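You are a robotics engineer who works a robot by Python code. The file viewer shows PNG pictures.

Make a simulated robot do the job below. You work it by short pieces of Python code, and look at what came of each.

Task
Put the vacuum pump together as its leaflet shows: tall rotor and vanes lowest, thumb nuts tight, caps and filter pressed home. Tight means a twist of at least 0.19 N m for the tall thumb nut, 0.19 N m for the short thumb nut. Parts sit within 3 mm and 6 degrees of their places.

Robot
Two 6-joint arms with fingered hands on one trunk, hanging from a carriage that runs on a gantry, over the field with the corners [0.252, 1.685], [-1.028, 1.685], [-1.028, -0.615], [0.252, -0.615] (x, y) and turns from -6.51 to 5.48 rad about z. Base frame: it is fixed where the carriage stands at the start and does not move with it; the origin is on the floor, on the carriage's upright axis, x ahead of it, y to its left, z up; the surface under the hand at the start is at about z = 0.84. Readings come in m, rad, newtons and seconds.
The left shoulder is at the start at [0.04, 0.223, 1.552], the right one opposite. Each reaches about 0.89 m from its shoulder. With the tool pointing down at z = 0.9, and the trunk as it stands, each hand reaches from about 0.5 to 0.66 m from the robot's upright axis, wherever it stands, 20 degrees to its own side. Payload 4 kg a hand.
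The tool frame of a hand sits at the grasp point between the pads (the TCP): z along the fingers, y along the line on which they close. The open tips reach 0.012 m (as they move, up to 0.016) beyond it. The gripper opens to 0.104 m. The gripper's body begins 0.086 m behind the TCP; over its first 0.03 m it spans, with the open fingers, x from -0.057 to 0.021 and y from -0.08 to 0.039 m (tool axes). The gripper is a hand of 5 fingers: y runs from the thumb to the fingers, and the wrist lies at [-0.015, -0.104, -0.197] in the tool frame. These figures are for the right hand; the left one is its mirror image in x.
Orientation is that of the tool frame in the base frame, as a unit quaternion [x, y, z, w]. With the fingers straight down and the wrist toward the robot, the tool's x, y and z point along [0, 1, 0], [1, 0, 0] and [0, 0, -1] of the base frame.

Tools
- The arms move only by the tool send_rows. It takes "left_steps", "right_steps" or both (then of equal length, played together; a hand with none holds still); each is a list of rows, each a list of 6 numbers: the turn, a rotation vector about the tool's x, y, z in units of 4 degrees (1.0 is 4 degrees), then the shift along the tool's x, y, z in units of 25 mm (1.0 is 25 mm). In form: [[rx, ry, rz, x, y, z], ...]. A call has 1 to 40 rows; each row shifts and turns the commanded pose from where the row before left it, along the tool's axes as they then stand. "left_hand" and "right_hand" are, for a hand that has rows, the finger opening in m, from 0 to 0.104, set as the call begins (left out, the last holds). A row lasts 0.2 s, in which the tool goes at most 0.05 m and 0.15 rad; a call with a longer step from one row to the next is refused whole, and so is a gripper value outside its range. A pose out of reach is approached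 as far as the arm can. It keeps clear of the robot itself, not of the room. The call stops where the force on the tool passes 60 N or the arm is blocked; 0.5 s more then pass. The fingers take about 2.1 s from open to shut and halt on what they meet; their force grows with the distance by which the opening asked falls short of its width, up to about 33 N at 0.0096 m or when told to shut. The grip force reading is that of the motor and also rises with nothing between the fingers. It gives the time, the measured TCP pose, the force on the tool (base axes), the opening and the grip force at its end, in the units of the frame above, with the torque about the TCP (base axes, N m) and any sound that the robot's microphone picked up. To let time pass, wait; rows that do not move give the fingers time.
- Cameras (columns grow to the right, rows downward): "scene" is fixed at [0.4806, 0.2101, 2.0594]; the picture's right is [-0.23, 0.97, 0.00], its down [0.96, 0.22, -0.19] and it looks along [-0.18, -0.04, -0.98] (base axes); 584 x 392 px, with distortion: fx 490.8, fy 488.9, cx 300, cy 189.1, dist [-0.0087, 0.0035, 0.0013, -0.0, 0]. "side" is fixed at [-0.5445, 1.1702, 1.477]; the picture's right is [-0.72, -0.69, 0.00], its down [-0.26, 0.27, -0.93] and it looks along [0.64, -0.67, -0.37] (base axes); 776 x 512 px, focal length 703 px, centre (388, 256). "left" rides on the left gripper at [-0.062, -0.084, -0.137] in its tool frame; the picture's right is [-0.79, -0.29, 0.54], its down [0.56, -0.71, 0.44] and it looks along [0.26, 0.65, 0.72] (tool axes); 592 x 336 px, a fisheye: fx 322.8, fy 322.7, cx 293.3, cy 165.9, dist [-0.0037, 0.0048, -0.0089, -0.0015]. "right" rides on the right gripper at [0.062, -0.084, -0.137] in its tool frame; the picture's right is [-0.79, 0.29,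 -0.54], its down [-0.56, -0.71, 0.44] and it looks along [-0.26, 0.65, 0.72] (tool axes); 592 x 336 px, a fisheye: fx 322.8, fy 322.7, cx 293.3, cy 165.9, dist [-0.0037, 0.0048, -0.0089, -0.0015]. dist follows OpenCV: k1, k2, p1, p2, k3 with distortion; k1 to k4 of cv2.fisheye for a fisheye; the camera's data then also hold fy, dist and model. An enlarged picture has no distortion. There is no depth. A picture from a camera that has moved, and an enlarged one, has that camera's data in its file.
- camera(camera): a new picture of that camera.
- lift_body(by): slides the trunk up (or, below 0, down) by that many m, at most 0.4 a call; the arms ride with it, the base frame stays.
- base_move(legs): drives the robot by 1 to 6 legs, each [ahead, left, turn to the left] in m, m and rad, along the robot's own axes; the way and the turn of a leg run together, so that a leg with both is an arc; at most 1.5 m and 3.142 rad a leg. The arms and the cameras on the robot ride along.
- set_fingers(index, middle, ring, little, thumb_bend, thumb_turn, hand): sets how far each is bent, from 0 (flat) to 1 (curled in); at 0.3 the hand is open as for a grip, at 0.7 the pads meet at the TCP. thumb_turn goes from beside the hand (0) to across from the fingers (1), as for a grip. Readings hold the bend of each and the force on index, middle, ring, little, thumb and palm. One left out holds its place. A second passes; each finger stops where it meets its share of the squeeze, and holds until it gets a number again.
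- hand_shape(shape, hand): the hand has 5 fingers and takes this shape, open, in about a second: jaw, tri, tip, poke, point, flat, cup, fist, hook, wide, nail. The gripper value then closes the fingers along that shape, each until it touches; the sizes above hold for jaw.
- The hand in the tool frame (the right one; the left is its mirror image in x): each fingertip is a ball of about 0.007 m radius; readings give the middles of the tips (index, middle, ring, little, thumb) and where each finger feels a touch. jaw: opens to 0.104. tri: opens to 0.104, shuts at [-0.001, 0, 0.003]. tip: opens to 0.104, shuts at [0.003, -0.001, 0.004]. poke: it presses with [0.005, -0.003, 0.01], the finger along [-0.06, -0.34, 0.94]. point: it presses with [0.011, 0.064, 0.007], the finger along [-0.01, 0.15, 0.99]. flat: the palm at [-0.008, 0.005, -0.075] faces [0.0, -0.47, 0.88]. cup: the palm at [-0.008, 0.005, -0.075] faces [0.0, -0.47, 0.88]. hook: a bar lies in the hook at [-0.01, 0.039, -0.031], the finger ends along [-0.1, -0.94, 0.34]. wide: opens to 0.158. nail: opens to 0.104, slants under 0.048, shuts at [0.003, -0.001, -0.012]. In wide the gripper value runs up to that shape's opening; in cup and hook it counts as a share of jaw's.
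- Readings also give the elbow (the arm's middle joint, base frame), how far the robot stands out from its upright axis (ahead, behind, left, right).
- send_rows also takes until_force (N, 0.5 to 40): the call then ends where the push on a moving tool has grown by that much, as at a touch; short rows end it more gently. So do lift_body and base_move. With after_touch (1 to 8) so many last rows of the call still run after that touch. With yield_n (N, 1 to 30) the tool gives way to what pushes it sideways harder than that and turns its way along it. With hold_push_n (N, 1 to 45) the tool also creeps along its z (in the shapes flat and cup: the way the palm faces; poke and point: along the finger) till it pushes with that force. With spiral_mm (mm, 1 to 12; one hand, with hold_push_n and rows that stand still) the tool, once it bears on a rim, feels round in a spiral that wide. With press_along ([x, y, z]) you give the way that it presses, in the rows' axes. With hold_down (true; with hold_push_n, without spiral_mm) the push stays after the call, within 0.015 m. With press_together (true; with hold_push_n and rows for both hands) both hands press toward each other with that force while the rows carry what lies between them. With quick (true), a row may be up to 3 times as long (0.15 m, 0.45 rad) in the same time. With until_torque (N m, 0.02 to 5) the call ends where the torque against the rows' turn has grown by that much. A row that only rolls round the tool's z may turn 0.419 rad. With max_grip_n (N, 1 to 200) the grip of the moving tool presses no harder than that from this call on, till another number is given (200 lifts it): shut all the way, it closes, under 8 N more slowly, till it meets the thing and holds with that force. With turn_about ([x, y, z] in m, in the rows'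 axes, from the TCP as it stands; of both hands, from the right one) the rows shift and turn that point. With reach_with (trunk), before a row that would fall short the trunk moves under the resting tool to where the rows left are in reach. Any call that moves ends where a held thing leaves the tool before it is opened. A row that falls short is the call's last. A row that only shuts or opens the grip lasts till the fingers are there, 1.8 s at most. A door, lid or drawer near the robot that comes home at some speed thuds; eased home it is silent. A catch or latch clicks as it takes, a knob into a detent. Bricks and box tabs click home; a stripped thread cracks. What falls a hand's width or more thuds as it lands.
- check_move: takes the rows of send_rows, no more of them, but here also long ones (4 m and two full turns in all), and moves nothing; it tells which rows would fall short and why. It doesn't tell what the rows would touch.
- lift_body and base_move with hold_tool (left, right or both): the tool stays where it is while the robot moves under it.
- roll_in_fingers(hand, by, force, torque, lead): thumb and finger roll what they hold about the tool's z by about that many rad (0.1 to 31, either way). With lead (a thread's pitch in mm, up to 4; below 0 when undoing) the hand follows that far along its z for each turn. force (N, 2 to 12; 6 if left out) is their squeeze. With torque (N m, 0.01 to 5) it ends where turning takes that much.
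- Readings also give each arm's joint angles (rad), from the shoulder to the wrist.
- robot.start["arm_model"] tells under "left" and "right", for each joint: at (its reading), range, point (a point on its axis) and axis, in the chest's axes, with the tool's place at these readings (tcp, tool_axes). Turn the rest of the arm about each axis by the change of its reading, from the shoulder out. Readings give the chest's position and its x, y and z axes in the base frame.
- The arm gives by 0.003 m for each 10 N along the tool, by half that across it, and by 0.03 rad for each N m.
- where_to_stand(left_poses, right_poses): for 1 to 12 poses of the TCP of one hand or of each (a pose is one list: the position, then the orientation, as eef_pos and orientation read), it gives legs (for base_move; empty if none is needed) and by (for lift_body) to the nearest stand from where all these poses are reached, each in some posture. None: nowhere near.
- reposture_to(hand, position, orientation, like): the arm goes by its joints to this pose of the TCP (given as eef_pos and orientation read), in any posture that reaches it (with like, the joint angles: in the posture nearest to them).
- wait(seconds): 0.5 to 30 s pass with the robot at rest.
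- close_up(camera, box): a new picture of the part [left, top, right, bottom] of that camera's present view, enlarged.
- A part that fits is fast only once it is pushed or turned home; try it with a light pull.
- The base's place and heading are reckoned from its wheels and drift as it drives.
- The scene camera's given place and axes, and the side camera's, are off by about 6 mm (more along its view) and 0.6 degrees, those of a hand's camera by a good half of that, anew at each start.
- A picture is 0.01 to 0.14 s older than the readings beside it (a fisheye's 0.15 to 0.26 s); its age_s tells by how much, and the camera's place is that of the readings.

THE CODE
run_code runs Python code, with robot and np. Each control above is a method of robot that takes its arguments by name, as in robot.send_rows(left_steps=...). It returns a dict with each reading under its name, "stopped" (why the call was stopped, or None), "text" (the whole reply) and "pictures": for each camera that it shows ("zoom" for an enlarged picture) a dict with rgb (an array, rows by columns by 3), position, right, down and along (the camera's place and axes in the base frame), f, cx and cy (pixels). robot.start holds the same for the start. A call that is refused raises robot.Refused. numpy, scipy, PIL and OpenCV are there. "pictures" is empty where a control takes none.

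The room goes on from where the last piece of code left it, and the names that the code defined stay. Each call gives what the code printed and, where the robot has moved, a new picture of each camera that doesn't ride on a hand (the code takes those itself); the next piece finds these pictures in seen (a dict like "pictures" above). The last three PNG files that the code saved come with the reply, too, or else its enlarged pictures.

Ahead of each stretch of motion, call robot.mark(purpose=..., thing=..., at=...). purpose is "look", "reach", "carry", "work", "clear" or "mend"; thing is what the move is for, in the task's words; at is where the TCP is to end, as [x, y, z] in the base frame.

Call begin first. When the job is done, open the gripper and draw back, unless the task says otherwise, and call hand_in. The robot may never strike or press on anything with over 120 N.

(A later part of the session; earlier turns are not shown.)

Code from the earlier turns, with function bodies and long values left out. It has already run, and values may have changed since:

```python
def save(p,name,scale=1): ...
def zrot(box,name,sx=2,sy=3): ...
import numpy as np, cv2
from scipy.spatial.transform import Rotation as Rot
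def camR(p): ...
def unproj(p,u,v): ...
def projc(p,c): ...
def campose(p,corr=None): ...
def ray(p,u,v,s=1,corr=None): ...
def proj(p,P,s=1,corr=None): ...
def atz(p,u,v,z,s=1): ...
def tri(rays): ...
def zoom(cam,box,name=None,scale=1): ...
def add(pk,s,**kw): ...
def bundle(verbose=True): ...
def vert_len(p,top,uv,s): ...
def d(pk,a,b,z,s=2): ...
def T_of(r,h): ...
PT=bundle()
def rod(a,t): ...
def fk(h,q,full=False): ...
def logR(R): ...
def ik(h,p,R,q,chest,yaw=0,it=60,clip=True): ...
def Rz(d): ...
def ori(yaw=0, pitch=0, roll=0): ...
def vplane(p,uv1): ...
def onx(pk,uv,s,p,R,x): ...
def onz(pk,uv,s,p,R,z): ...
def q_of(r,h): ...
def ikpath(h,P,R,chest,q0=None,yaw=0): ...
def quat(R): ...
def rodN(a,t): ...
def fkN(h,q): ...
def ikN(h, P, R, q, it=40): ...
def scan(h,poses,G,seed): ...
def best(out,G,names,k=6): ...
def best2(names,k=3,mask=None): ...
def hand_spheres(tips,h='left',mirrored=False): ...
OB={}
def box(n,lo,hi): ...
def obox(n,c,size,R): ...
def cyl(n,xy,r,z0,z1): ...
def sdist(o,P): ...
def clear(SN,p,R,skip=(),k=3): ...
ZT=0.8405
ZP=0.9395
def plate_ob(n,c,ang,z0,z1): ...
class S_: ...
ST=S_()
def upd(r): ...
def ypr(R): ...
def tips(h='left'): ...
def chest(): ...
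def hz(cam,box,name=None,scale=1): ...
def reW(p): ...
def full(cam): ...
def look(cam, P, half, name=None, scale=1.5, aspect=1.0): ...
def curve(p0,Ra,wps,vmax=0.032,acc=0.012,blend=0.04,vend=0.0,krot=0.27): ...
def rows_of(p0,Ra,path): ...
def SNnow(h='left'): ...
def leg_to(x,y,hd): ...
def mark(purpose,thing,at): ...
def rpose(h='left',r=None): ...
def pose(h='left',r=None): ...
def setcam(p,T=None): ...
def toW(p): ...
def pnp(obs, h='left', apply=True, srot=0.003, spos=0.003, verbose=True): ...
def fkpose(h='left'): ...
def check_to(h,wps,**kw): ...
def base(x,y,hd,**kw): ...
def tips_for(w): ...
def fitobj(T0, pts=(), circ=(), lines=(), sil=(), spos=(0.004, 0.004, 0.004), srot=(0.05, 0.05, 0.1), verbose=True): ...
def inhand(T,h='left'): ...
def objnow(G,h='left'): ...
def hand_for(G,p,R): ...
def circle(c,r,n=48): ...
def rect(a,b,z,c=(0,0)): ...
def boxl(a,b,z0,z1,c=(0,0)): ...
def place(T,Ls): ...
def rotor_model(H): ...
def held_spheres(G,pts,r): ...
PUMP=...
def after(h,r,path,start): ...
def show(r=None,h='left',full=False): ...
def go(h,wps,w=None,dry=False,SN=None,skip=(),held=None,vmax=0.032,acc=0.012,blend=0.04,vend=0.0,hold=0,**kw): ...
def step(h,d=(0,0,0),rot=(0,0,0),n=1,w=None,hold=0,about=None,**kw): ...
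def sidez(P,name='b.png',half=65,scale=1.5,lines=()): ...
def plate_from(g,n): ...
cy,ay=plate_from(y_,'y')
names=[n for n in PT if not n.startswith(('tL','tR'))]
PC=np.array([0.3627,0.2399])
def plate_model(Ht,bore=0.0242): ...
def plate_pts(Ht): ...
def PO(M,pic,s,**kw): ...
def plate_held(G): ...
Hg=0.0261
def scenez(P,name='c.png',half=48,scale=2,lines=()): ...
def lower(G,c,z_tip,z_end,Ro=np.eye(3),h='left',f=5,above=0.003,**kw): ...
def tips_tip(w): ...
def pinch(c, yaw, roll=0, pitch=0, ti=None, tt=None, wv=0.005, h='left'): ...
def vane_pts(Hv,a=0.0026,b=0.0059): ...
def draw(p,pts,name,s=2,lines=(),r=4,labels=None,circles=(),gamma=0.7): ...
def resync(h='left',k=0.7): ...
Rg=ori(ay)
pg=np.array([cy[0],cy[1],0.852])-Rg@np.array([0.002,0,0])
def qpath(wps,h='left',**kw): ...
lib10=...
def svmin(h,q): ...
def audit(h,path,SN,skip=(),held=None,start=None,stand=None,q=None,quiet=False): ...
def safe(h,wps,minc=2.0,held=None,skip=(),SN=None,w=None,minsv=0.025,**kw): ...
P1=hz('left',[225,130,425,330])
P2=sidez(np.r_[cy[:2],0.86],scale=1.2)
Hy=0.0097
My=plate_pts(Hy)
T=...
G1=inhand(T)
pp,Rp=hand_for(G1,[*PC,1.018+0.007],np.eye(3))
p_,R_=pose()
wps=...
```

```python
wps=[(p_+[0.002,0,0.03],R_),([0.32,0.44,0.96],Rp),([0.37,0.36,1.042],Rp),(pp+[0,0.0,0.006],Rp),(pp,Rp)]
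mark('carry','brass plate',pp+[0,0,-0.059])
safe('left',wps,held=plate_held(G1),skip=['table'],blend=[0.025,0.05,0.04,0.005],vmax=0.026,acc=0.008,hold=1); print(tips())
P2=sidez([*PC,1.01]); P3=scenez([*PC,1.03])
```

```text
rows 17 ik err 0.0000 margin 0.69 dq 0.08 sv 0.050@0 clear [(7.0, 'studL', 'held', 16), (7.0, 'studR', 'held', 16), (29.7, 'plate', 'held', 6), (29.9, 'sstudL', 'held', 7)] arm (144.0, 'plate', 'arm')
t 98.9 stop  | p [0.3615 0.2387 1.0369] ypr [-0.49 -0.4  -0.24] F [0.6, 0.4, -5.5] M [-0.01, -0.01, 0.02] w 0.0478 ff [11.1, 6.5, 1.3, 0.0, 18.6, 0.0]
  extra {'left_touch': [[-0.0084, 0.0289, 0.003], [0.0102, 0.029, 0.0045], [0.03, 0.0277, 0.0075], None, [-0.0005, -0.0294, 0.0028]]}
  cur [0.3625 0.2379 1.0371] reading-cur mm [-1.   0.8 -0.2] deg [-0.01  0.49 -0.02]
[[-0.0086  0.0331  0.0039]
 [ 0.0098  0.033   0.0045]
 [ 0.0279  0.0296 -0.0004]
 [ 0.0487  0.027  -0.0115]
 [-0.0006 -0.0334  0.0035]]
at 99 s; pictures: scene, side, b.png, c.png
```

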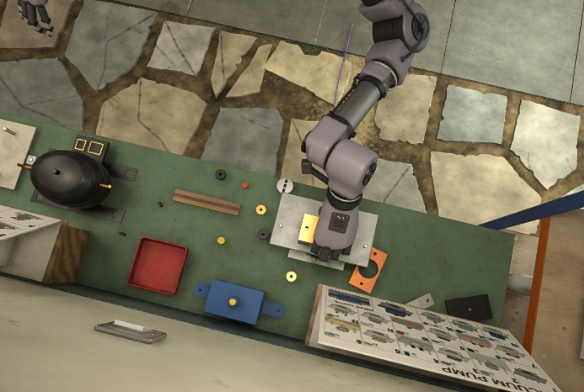

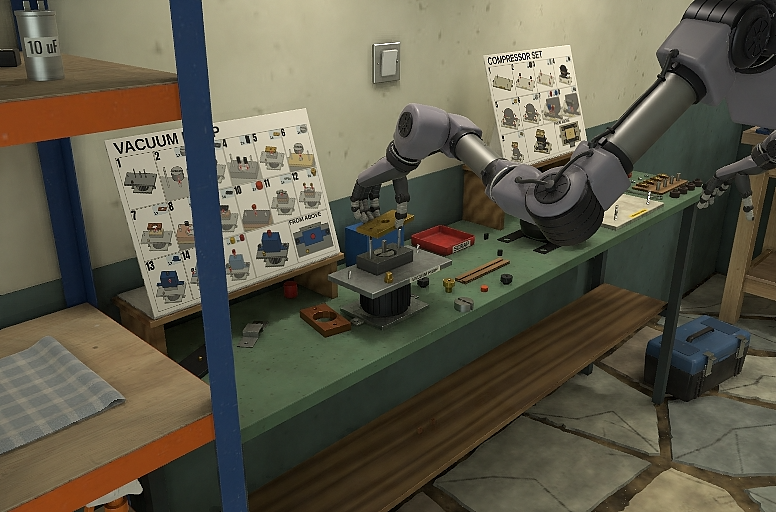

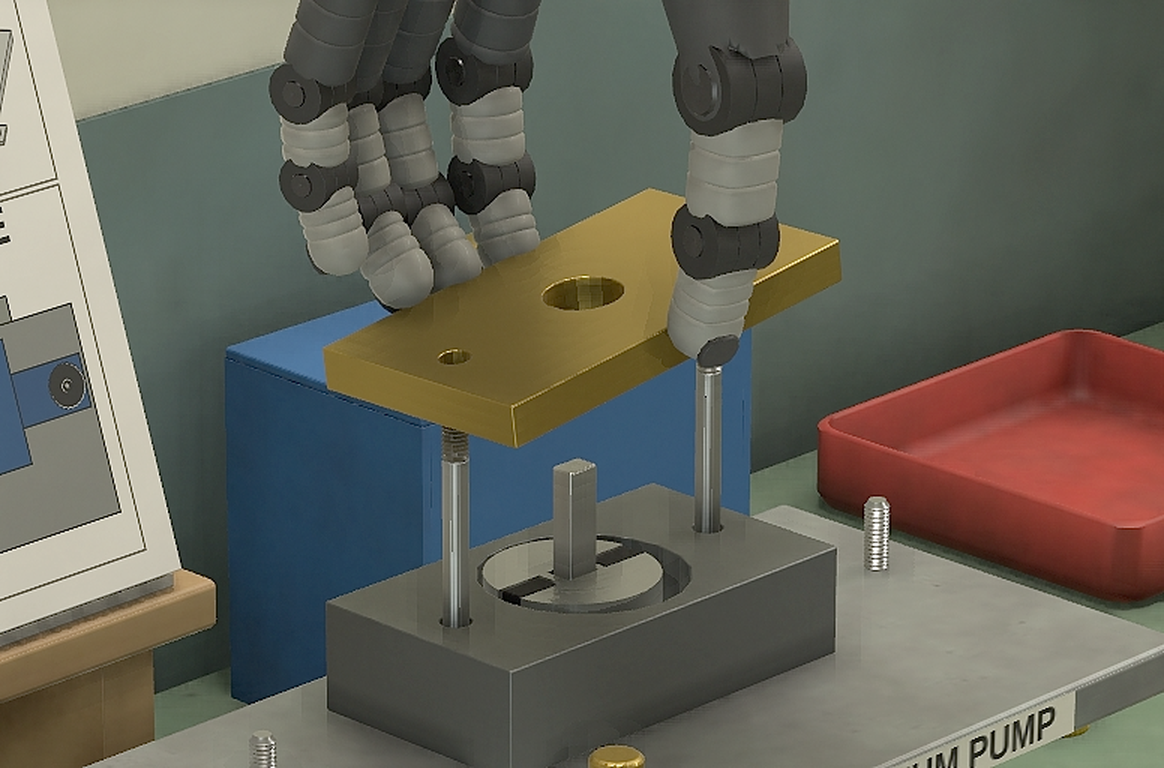

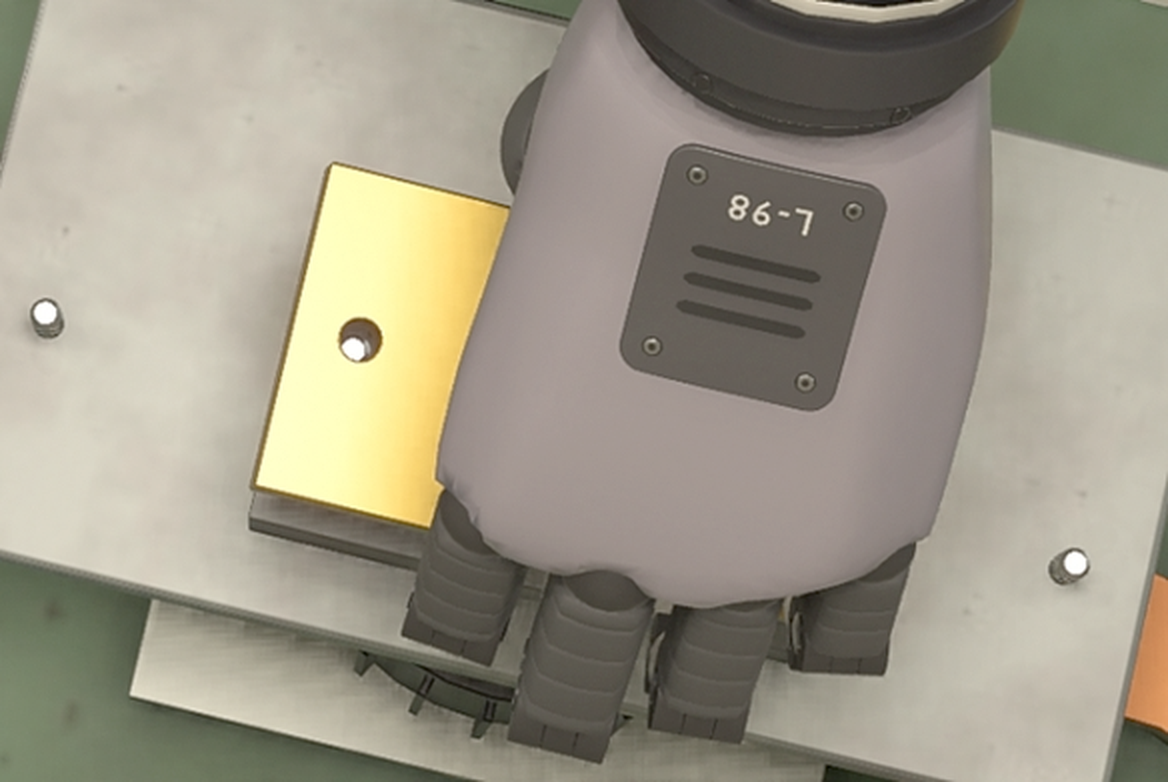

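```python
T=fitobj(objnow(G1),pts=PO(My,P2,1.5,BL=(324,348),FL=(512,406),FR=(839,241),BR=(650,188),FLb=(516,447),BLb=(327,388),FRb=(842,280),hL=(453,356),C=(583,293))+PO(My,P3,2,FR=(331,164),BR=(255,486),hR=(360,340)),srot=(0.2,0.1,0.1))
G1=inhand(T); print([T[0]+T[1]@np.array([0,s*0.04,0]) for s in(1,-1)])
ZS1=ZP+Hg
print(ypr(hand_for(G1,[*PC,ZS1],np.eye(3))[1]),clear(SNnow(),*hand_for(G1,[*PC,ZS1],np.eye(3)),k=4))
```

```text
fit p [0.3624 0.2393 1.0222] rot deg [-6.48  0.97  0.4 ] sd [0.11 0.11 0.09] [0.1  0.18 0.1 ] res [0.3 0.1 0.3 0.1 0.1 0.2 0.2 0.4 0.  0.1 0.2 0.1]
[array([0.3621, 0.2791, 1.0177]), array([0.3627, 0.1996, 1.0267])]
[-0.923   0.9797  6.2611] [(3.6, 'stack', 'tT'), (9.1, 'rotT', 'mT'), (16.5, 'studL', 'l1'), (19.8, 'shaft', 'mT')]
at 99 s; pictures: none, as the robot has not moved
```

```python
r=lower(G1,PC,1.018,ZS1,f=5,above=0.002)
T=objnow(G1); P2=sidez([*PC,0.99],lines=place(T,plate_model(Hy,0)[1:2]))
```

```text
t 103.1 stop stopped in row 18 (left hand): the force on the tool changed by as much as was asked; the commanded pose now lies on the row's line, as far along as t | p [0.3625 0.2376 1.0174] ypr [-0.84  0.6   6.17] F [-0.2, 1.8, -4.7] M [0.04, 0.0, 0.03] w 0.0481 ff [10.6, 6.6, 1.0, 0.0, 19.1, 0.0]
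  extra {'left_touch': [[-0.0089, 0.0283, 0.0042], [0.0097, 0.0293, 0.0059], [0.0324, 0.0289, 0.0083], None, [0.0003, -0.0284, 0.0028]]}
  cur [0.3625 0.2368 1.0174] reading-cur mm [0.  0.8 0. ] deg [-0.09  0.38  0.08]
  object at [0.3627 0.2399 1.0028]
at 103 s; pictures: scene, side, b.png
```

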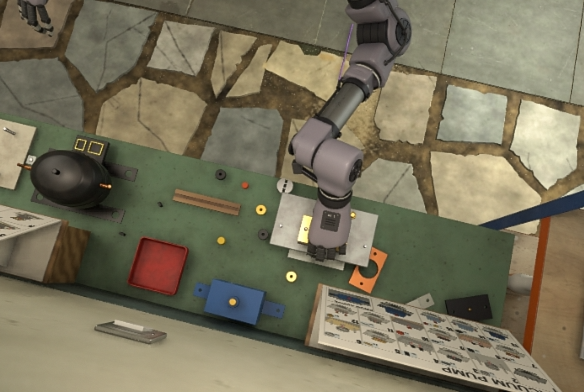

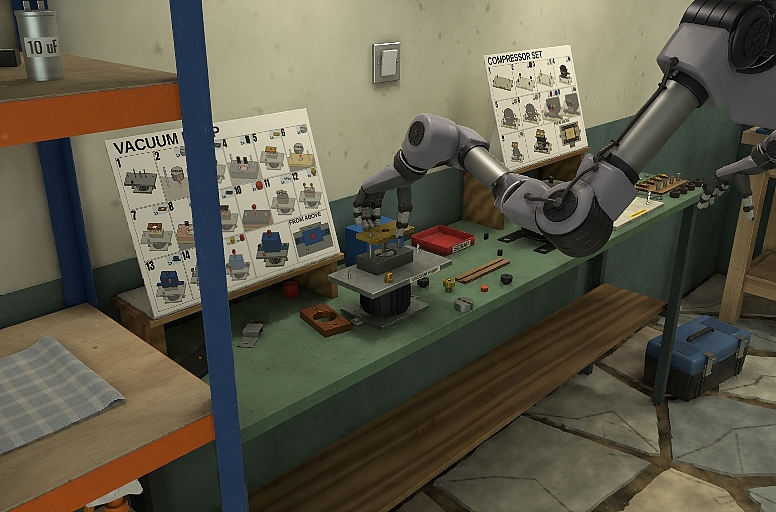

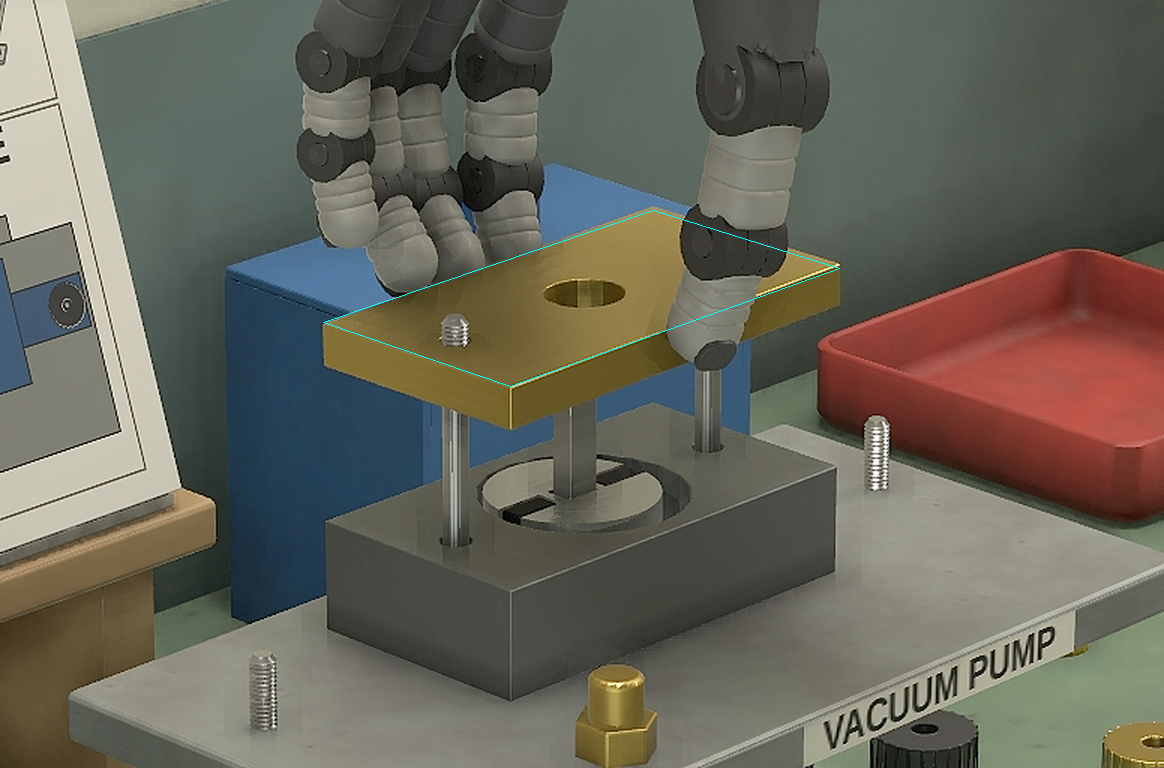

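```python
p_,R_=pose()
r=go('left',[(p_+[0,0.0006,-0.004],R_),(p_+[0,0.0006,-0.041],R_)],vmax=0.005,acc=0.002,vend=0.0015,blend=0.002,until_force=7)
T=objnow(G1); print(T[0]); P2=sidez([*PC,0.99],lines=place(T,plate_model(Hy,0)[1:2]))
```

```text
t 104.4 stop stopped in row 4 (left hand): the force on the tool changed by as much as was asked; the commanded pose now lies on the row's line, as far along as th | p [0.3594 0.2375 1.0155] ypr [-0.52  0.62  6.16] F [-7.6, 0.8, -2.3] M [0.03, -0.13, 0.09] w 0.0421 ff [7.6, 0.1, 0.1, 0.0, 12.5, 0.0]
  extra {'left_touch': [[-0.0107, 0.0312, 0.0105], None, None, None, [-0.0001, -0.0251, 0.0042]]}
  cur [0.3625 0.2371 1.0155] reading-cur mm [-3.1  0.4  0. ] deg [-0.09  0.36  0.4 ]
[0.3627 0.2402 1.0009]
at 104 s; pictures: scene, side, b.png
```

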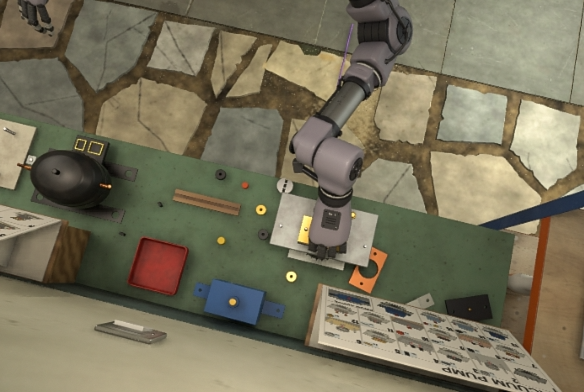

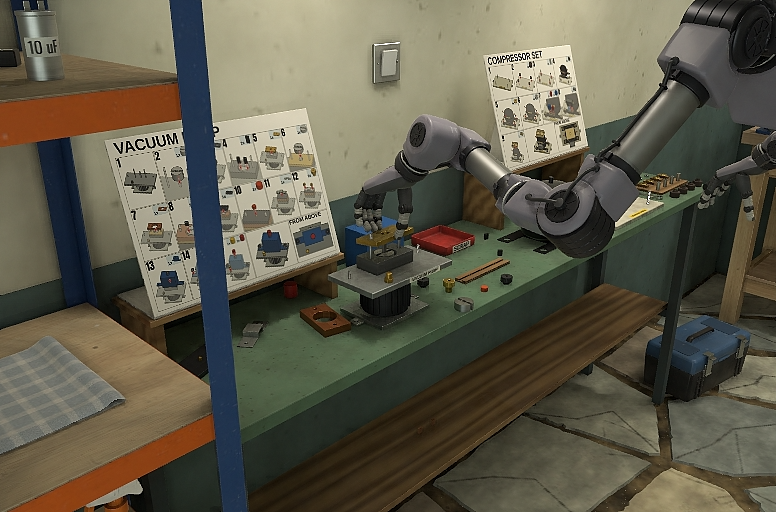

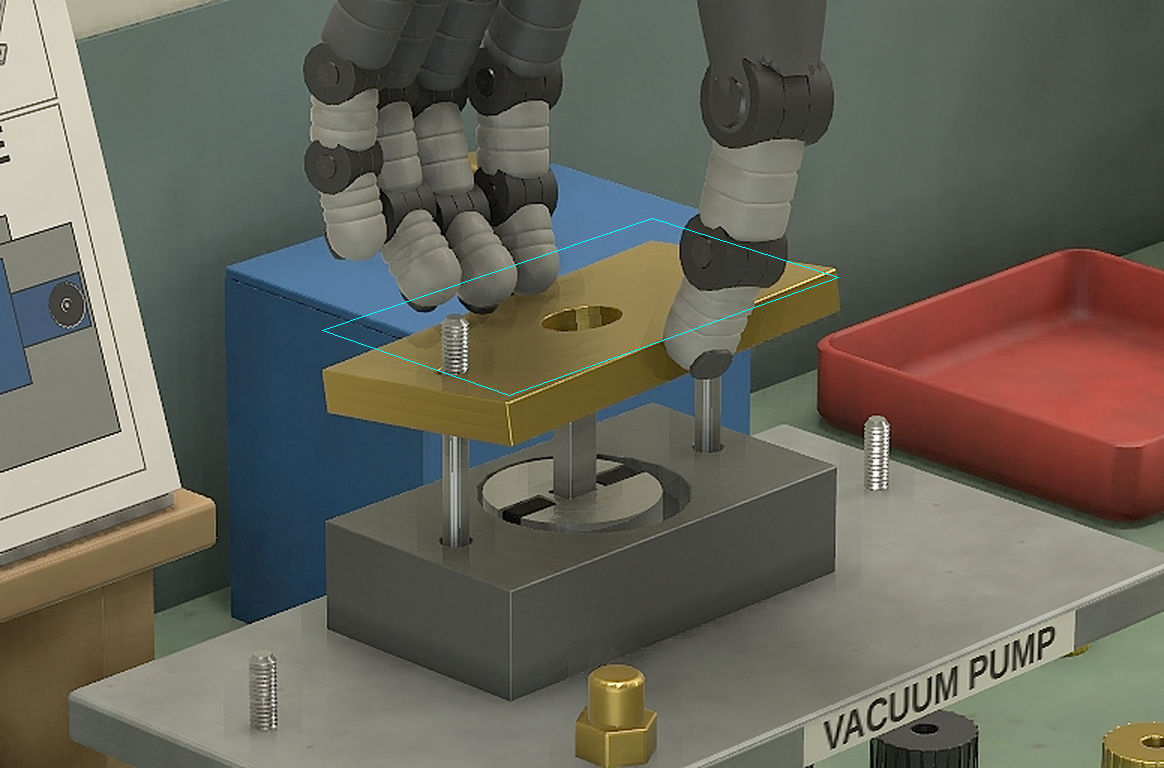

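```python
mark('mend','brass plate',pose()[0])
r=step('left',d=(0,0,0.0),w=0.068,hold=3)
P2=sidez([*PC,0.99])
```

```text
t 107.2 stop  | p [0.3596 0.2372 1.0168] ypr [-1.01  0.68  6.09] F [0.7, -0.1, -0.5] M [-0.02, 0.02, 0.0] w 0.0677 ff [0.1, 0.0, 0.0, 0.0, 0.1, 0.0]
  extra {'left_mean force': [-0.64, 0.17, -0.35]}
  cur [0.3625 0.2371 1.0155] reading-cur mm [-2.9  0.1  1.3] deg [-0.17  0.31 -0.09]
at 107 s; pictures: scene, side, b.png
```

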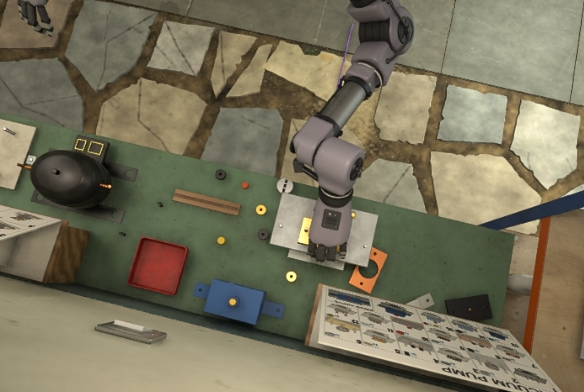

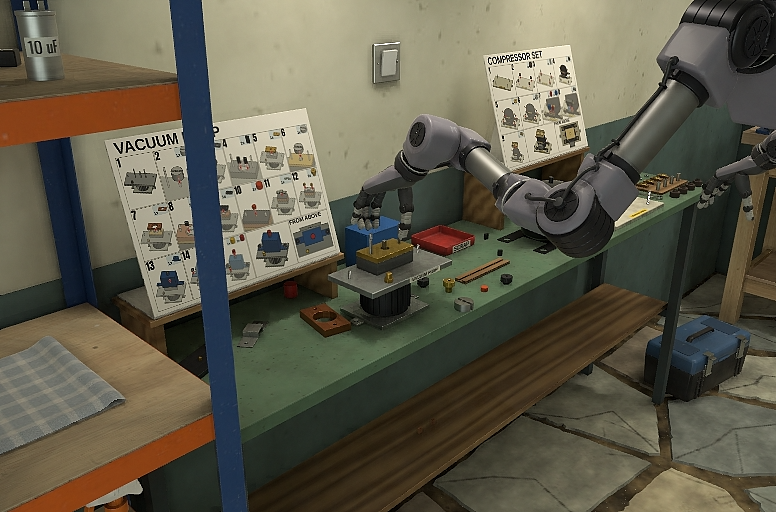

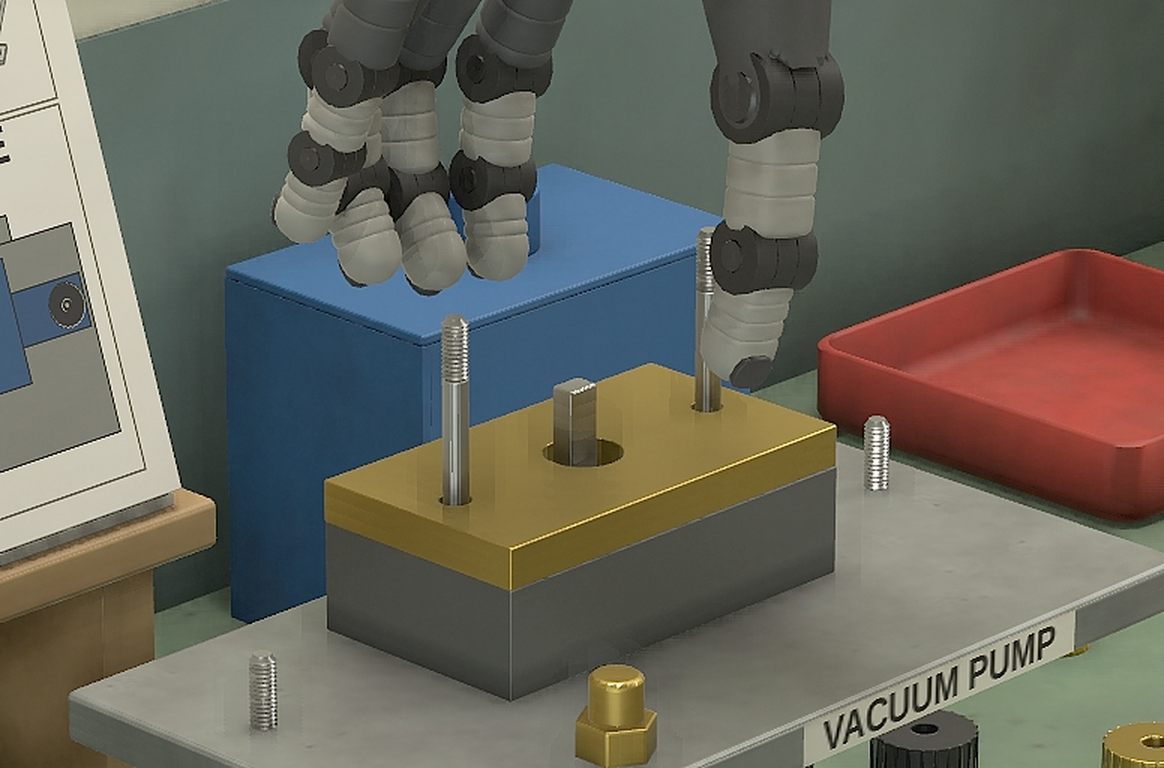

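```python
ZS2=ZS1+Hy; OB['stack']=('b',np.array([*PC,(ZP+ZS2)/2]),np.array([0.0285,0.0518,(ZS2-ZP)/2]),np.eye(3)); OB.pop('rotT')
resync(k=1)
Rg=ori(86); pg=np.array([PT['rotS'][0],PT['rotS'][1],0.8535])-Rg@np.array([0.0007,0.0005,0])
p_,R_=pose()
wps=[(p_+[-0.005,0,0.03],R_),([0.275,0.17,1.03],ori(45)),(pg+[-0.008,0,0.10],ori(84)),(pg+[0,0,0.028],Rg)]
mark('reach','short rotor',pg)
safe('left',wps,w=0.052,SN=hand_spheres(tips_for(0.06)),blend=[0.02,0.06,0.04],hold=2)
P1=hz('left',[200,90,450,336]); draw(P1,[PT[n] for n in names],'a.png',1.5,r=3)
```

```text
rows 20 ik err 0.0000 margin 0.14 dq 0.10 sv 0.082@2 clear [(6.5, 'plate', 'i0', 19), (13.2, 'studR', 'iT', 5), (20.9, 'rotS', 'mT', 19), (27.6, 'studL', 'rT', 0)] arm (134.6, 'plate', 'arm')
t 111.6 stop  | p [0.2556 0.1213 0.8804] ypr [85.87  0.12 -0.11] F [0.3, 0.6, 0.3] M [-0.02, 0.03, -0.01] w 0.0514 ff [0.1, 0.0, 0.1, 0.0, 0.0, 0.0]
  extra {'left_mean force': [-0.05, -0.19, 0.06]}
  cur [0.2526 0.1207 0.8815] reading-cur mm [ 3.   0.6 -1.1] deg [ 0.11 -0.12 -0.13]
at 112 s; pictures: scene, side, a.png
```

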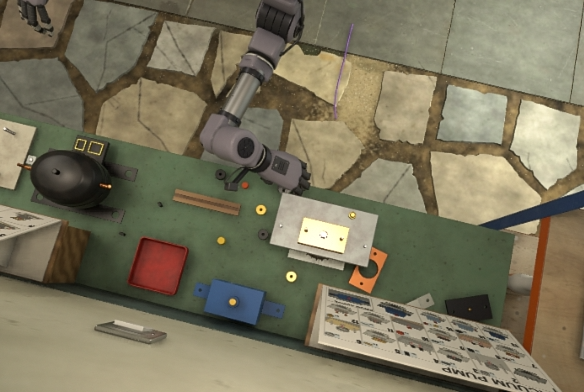

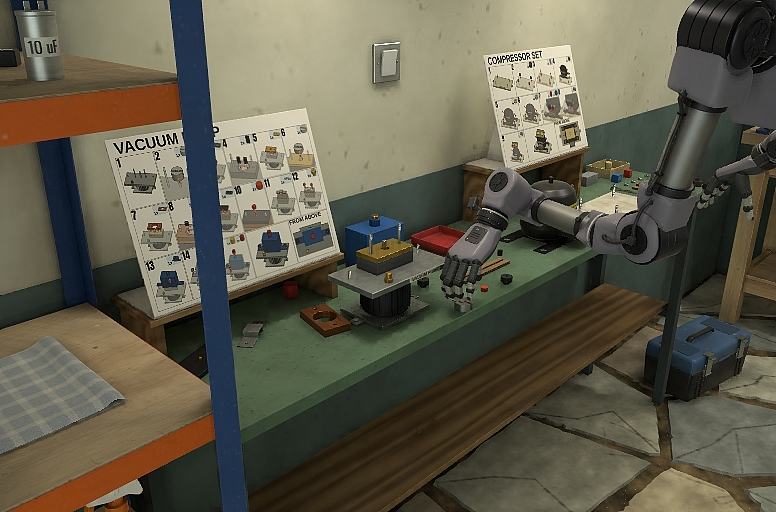

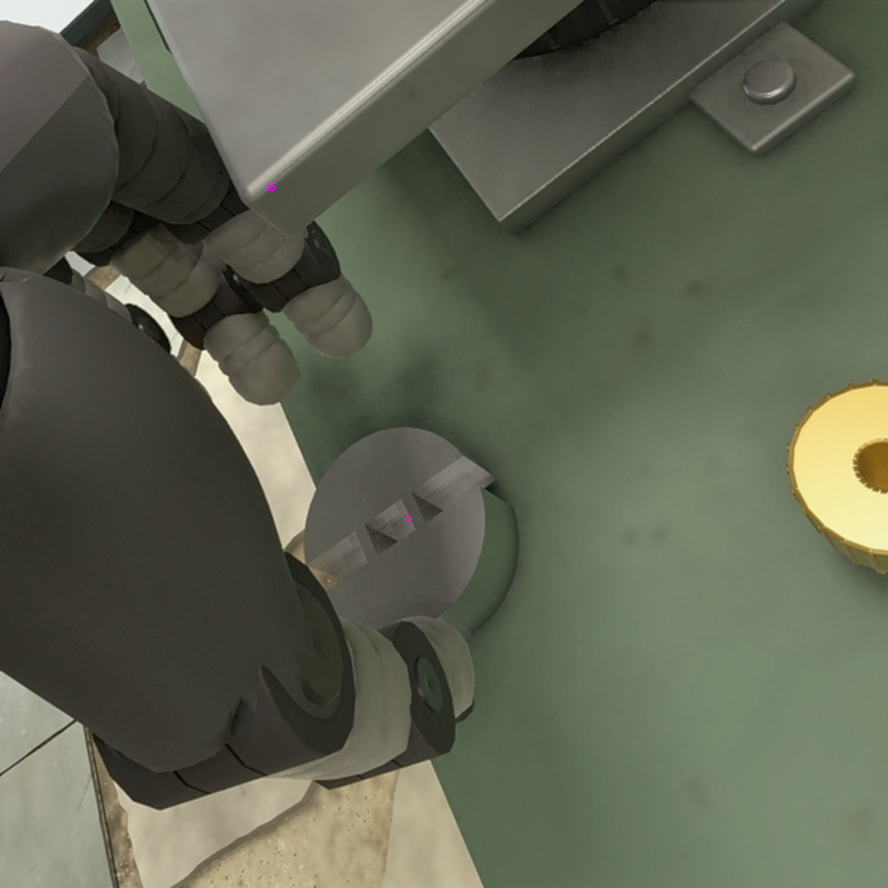

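```python
resync(k=0.7)
pnp([(P1,1.5,dict(rotS=(390,527),cRF=(249,200),nutT1=(880,465)))],spos=0.0015,srot=0.002)
r=go('left',[(pg+[0,0,0.016],Rg),(pg,Rg)],vmax=0.008,acc=0.004,blend=0.008)
r=step('left',w=0.028,hold=3,max_grip_n=14); print(tips())
P1=hz('left',[225,150,375,300]); draw(P1,[],'a.png',1.5)
```

```text
pnp shift mm [ 1.67 -1.07  0.43] deg [ 0.01 -0.06  0.01] vs reading [ 0.8 -1.3  0.8] [-0.05 -0.    0.07] [('rotS', 0.18), ('cRF', 0.28), ('nutT1', 0.16)]
t 113.4 stop  | p [0.2511 0.1227 0.8533] ypr [85.87  0.12 -0.22] F [0.0, 0.8, 0.2] M [0.04, 0.0, 0.03] w 0.0514 ff [0.4, 0.4, 0.0, 0.1, 0.0, 0.0]
  extra {'left_touch': [[-0.0128, 0.0352, 0.012], None, None, None, None]}
  cur [0.2526 0.1207 0.8535] reading-cur mm [-1.5  2.  -0.2] deg [ 0.11 -0.23 -0.13]
t 115.3 stop  | p [0.2511 0.1228 0.8534] ypr [85.87  0.12 -0.11] F [0.5, 1.4, 1.3] M [0.0, 0.05, 0.03] w 0.0324 ff [5.7, 3.6, 0.0, 0.0, 8.5, 0.0]
  extra {'left_mean force': [0.04, 0.46, 0.81], 'left_touch': [[-0.0065, 0.0184, 0.0037], [0.0079, 0.018, 0.0035], None, None, [0.0017, -0.0201, 0.0027]]}
  cur [0.2526 0.1207 0.8535] reading-cur mm [-1.5  2.1 -0.1] deg [ 0.11 -0.12 -0.13]
[[-0.0084  0.0226  0.0038]
 [ 0.0097  0.0244  0.0045]
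 [ 0.0269  0.0171  0.0002]
 [ 0.0473  0.0178 -0.0116]
 [ 0.0009 -0.0252  0.0023]]
at 115 s; pictures: scene, side, a.png
```

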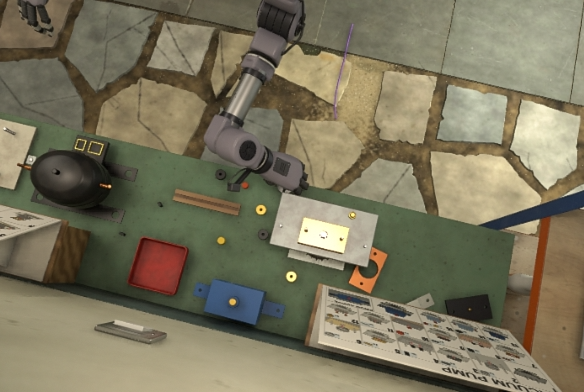

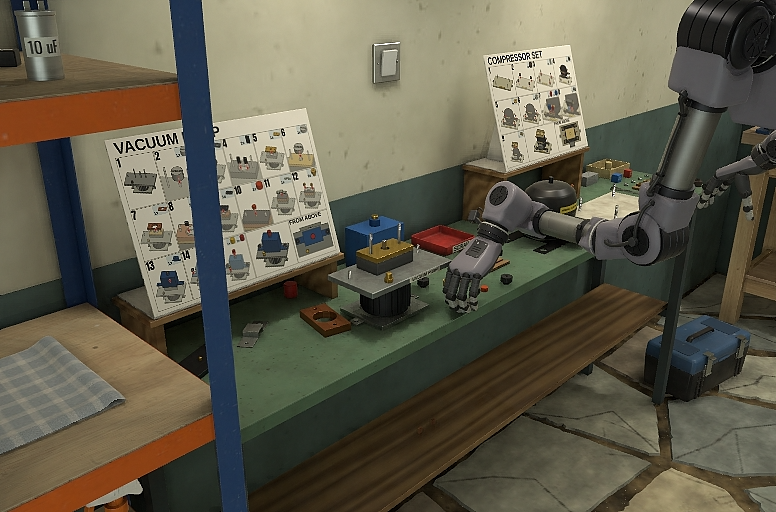

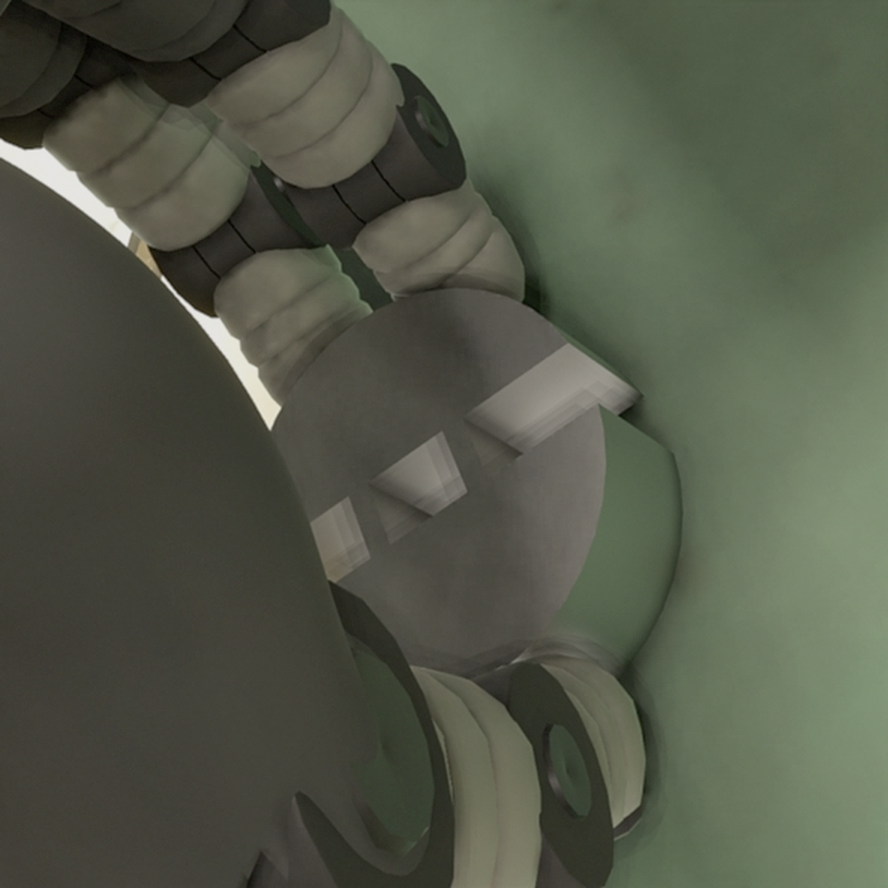

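```python
Hs=0.0151
def rotor_pts(H): return dict(hBL=(0.0033,0.0045,H),hBR=(0.0033,-0.0045,H),hFR=(-0.0033,-0.0045,H),hFL=(-0.0033,0.0045,H),sBR=(0.0035,-0.0198,H),sFR=(-0.0035,-0.0198,H),sBL=(0.0035,0.0198,H),sFL=(-0.0035,0.0198,H),sBRb=(0.0035,-0.0198,0),sFRb=(-0.0035,-0.0198,0),sBLb=(0.0035,0.0198,0),sFLb=(-0.0035,0.0198,0))
Mr=rotor_pts(Hs)
rot_hand=lambda P1:dict(pts=PO(Mr,P1,1.5,hBL=(371,483),hBR=(443,430),hFR=(467,492),hFL=(390,545),sBR=(569,343),sFR=(598,404),sBRb=(641,395),sFRb=(672,452)),circ=[(P1,1.5,(0,0,Hs),0.0201,[(460,289),(370,313),(280,410),(600,520),(560,610)]),(P1,1.5,(0,0,0),0.0201,[(681,540),(650,635)])])
T=fitobj((np.r_[PT['rotS'][:2],ZT],Rz(88.7)),**rot_hand(P1),spos=(0.003,0.003,0.0007),srot=(0.01,0.01,0.1))
G1=inhand(T); OB.pop('rotS')
pp,Rp=hand_for(G1,[0.3659,0.2398,0.9907+0.007],np.eye(3)); p_,R_=pose(); print(ypr(Rp))
hs=held_spheres(G1,[(0.015*np.cos(a),0.015*np.sin(a),0.005) for a in np.linspace(0,6.28,9)],0.005)
wps=[(p_+[-0.005,0,0.12],R_),([0.275,0.17,1.035],ori(45)),(pp+[0,0,0.038],Rp),(pp,Rp)]
mark('carry','short rotor',pp+[0,0,-0.022])
safe('left',wps,held=hs,skip=['table'],blend=[0.04,0.06,0.018],hold=2); print(tips())
P1=hz('left',[225,150,400,325]); draw(P1,[],'a.png',2,lines=PUMP)
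P2=sidez([0.3658,0.24,0.995])
```

```text
fit p [0.2513 0.1217 0.8407] rot deg [ 0.01  0.09 87.87] sd [0.19 0.32 0.45] [0.38 0.41 0.45] res [ 0.2  0.4  0.1  0.2  0.1  0.1  0.2  0.  -0.1  0.1  0.   0.  -0.1  0.2  0.2]
[-1.8653  0.0562 -0.0649]
rows 22 ik err 0.0000 margin 0.14 dq 0.12 sv 0.080@17 clear [(5.9, 'plate', 'i0', 0), (10.4, 'shaft', 'held', 21), (12.5, 'studL', 'lT', 21), (16.5, 'studR', 'iT', 16)] arm (119.6, 'plate', 'arm')
t 120.2 stop  | p [0.3633 0.2383 1.0097] ypr [-1.94 -0.08 -0.24] F [0.1, -0.2, -1.0] M [-0.01, 0.02, 0.02] w 0.0314 ff [6.9, 5.1, 0.1, 0.0, 11.6, 0.1]
  extra {'left_mean force': [0.15, 0.25, -1.44], 'left_touch': [[-0.0066, 0.0189, 0.0039], [0.008, 0.0189, 0.0041], None, None, [-0.0006, -0.0201, 0.0027]]}
  cur [0.3649 0.2385 1.0105] reading-cur mm [-1.6 -0.2 -0.8] deg [-0.18  0.14 -0.08]
[[-0.0084  0.0226  0.0038]
 [ 0.0098  0.0237  0.0038]
 [ 0.0269  0.0171  0.0002]
 [ 0.0473  0.0178 -0.0116]
 [-0.0008 -0.025   0.003 ]]
at 120 s; pictures: scene, side, a.png, b.png
```

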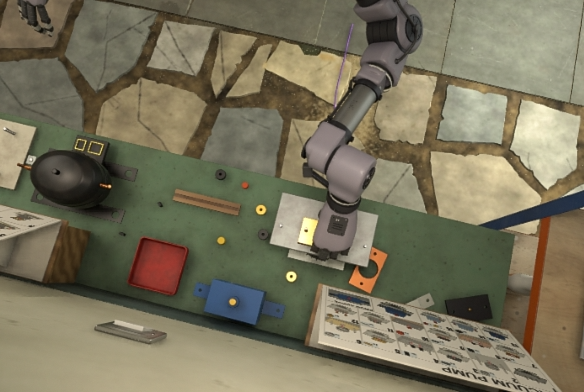

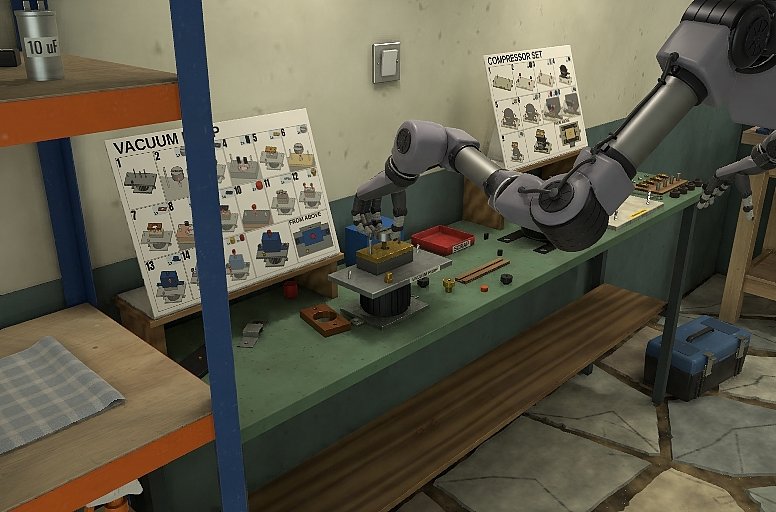

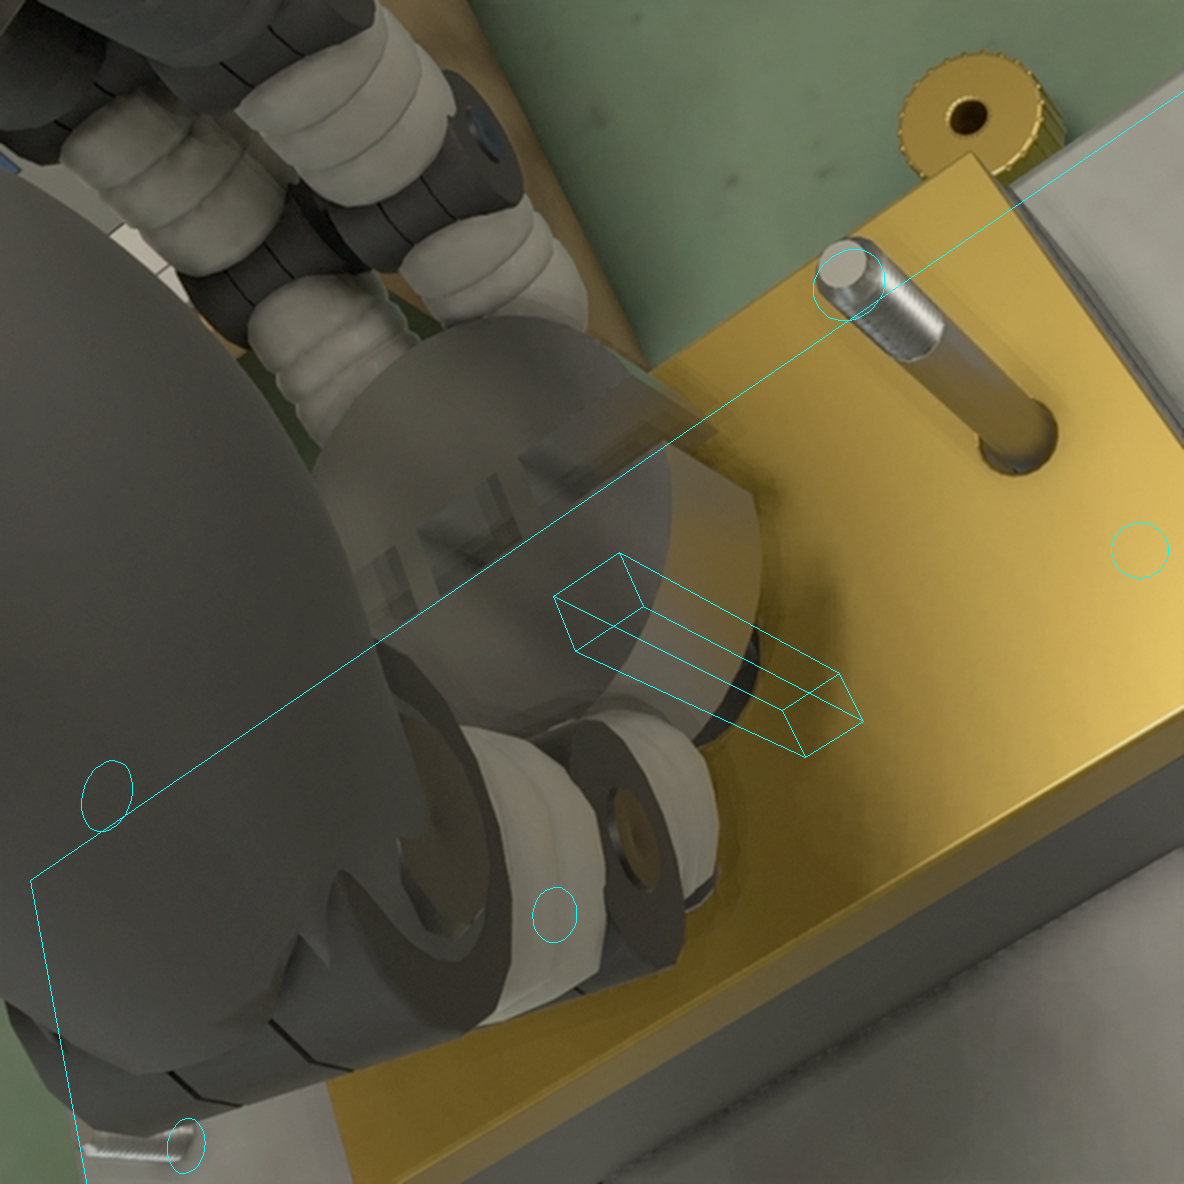

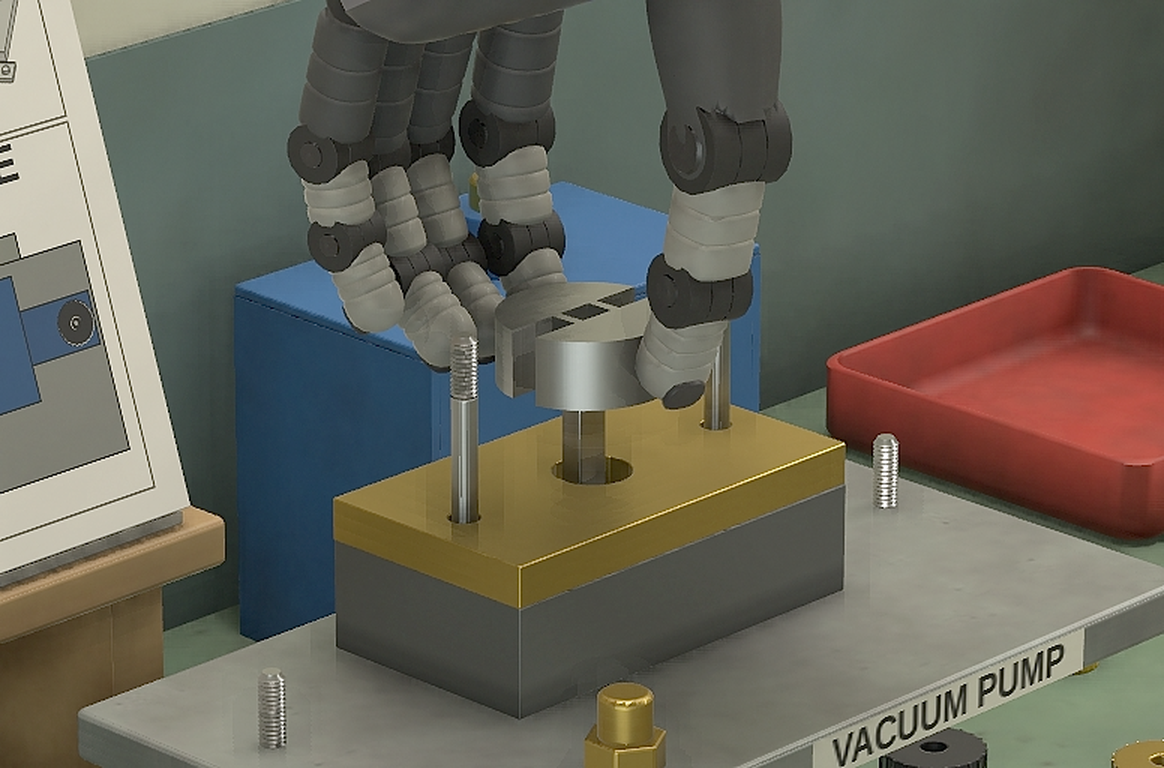

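```python
Tb=fitobj((np.r_[PC,ZS1],np.eye(3)),pts=PO(My,P2,1.5,BL=(333,500),FL=(520,567),FR=(846,443),FLb=(520,608),C=(592,470)),spos=(0.001,0.001,0.0003),srot=(0.001,0.001,0.02))
PT['y2BR']=Tb[0]+Tb[1]@np.array(My['BR']); PT['y2hR']=Tb[0]+Tb[1]@np.array(My['hR'])
pnp([(P1,2,dict(tallR=(843,262),nutT2=(967,117),shortL=(88,1150),y2BR=(971,153),y2hR=(1018,436)))],spos=0.0015,srot=0.003)
T=fitobj(objnow(G1),pts=PO(Mr,P1,2,hBL=(417,524),hBR=(497,472),hFR=(523,535),hFL=(441,589),sFR=(665,440),sFRb=(753,494),sBRb=(719,432))+PO(Mr,P2,1.5,hBL=(562,313),hBR=(590,303),hFR=(608,310),hFL=(580,321),sFL=(537,338),sFLb=(538,406),sBLb=(513,397),sBR=(635,289)),
  circ=[(P1,2,(0,0,Hs),0.0201,[(515,316),(410,347),(320,450),(668,530),(615,675)]),(P1,2,(0,0,0),0.0201,[(762,570),(735,690)])],sil=[(P2,1.5,(0,0,0),0.0201,[(496,330),(497,370)])])
G1=inhand(T); print(clear(SNnow(),*hand_for(G1,[0.3659,0.2398,ZS2],np.eye(3)),k=4))
assert np.linalg.norm(T[0][:2]-[0.3659,0.2398])<0.004
r=lower(G1,(0.3660,0.2399),0.9907,ZS2,f=5,above=0.002)
T=objnow(G1); P2=sidez([*PC,0.99],lines=place(T,rotor_model(Hs)[1:2]))
```

```text
fit p [0.3629 0.2399 0.9657] rot deg [0.01 0.01 0.1 ] sd [0.45 0.46 0.25] [0.05 0.06 0.17] res [0.4 0.1 0.3 0.3 0.2]
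pnp shift mm [ 0.26  0.25 -1.61] deg [ 0.03  0.19 -0.59] vs reading [ 1.9  0.5 -0.8] [ 0.2   0.05 -0.51] [('tallR', 0.71), ('nutT2', 0.4), ('shortL', 0.43), ('y2BR', 0.37), ('y2hR', 0.28)]
fit p [0.3651 0.2394 0.997 ] rot deg [-0.75  2.52  0.56] sd [0.12 0.11 0.09] [0.4  0.45 0.39] res [ 0.8  0.2  0.1  0.5  0.5  0.1  0.2  0.6  0.5  0.4  0.4  0.8  0.7  0.1  0.8 -0.   0.6  0.5 -0.5 -0.2 -0.1  0.3 -0.5 -0.3]
[(-0.2, 'stack', 'tT'), (10.4, 'studL', 'l1'), (12.7, 'shaft', 'iT'), (28.6, 'studR', 'iT')]
t 123.5 stop stopped in row 14 (left hand): the force on the tool changed by as much as was asked; the commanded pose now lies on the row's line, as far along as t | p [0.3649 0.2381 0.99  ] ypr [-2.44  2.5   0.62] F [-1.0, -0.7, 0.4] M [-0.01, 0.06, 0.01] w 0.0319 ff [6.6, 5.1, 0.0, 0.0, 12.8, 0.0]
  extra {'left_touch': [[-0.0062, 0.0188, 0.0034], [0.0078, 0.0186, 0.003], None, None, [-0.0002, -0.022, 0.0041]]}
  cur [0.3656 0.2392 0.99  ] reading-cur mm [-0.7 -1.1  0. ] deg [-0.22 -0.14  0.57]
  object at [0.366  0.2399 0.9782]
at 124 s; pictures: scene, side, b.png
```

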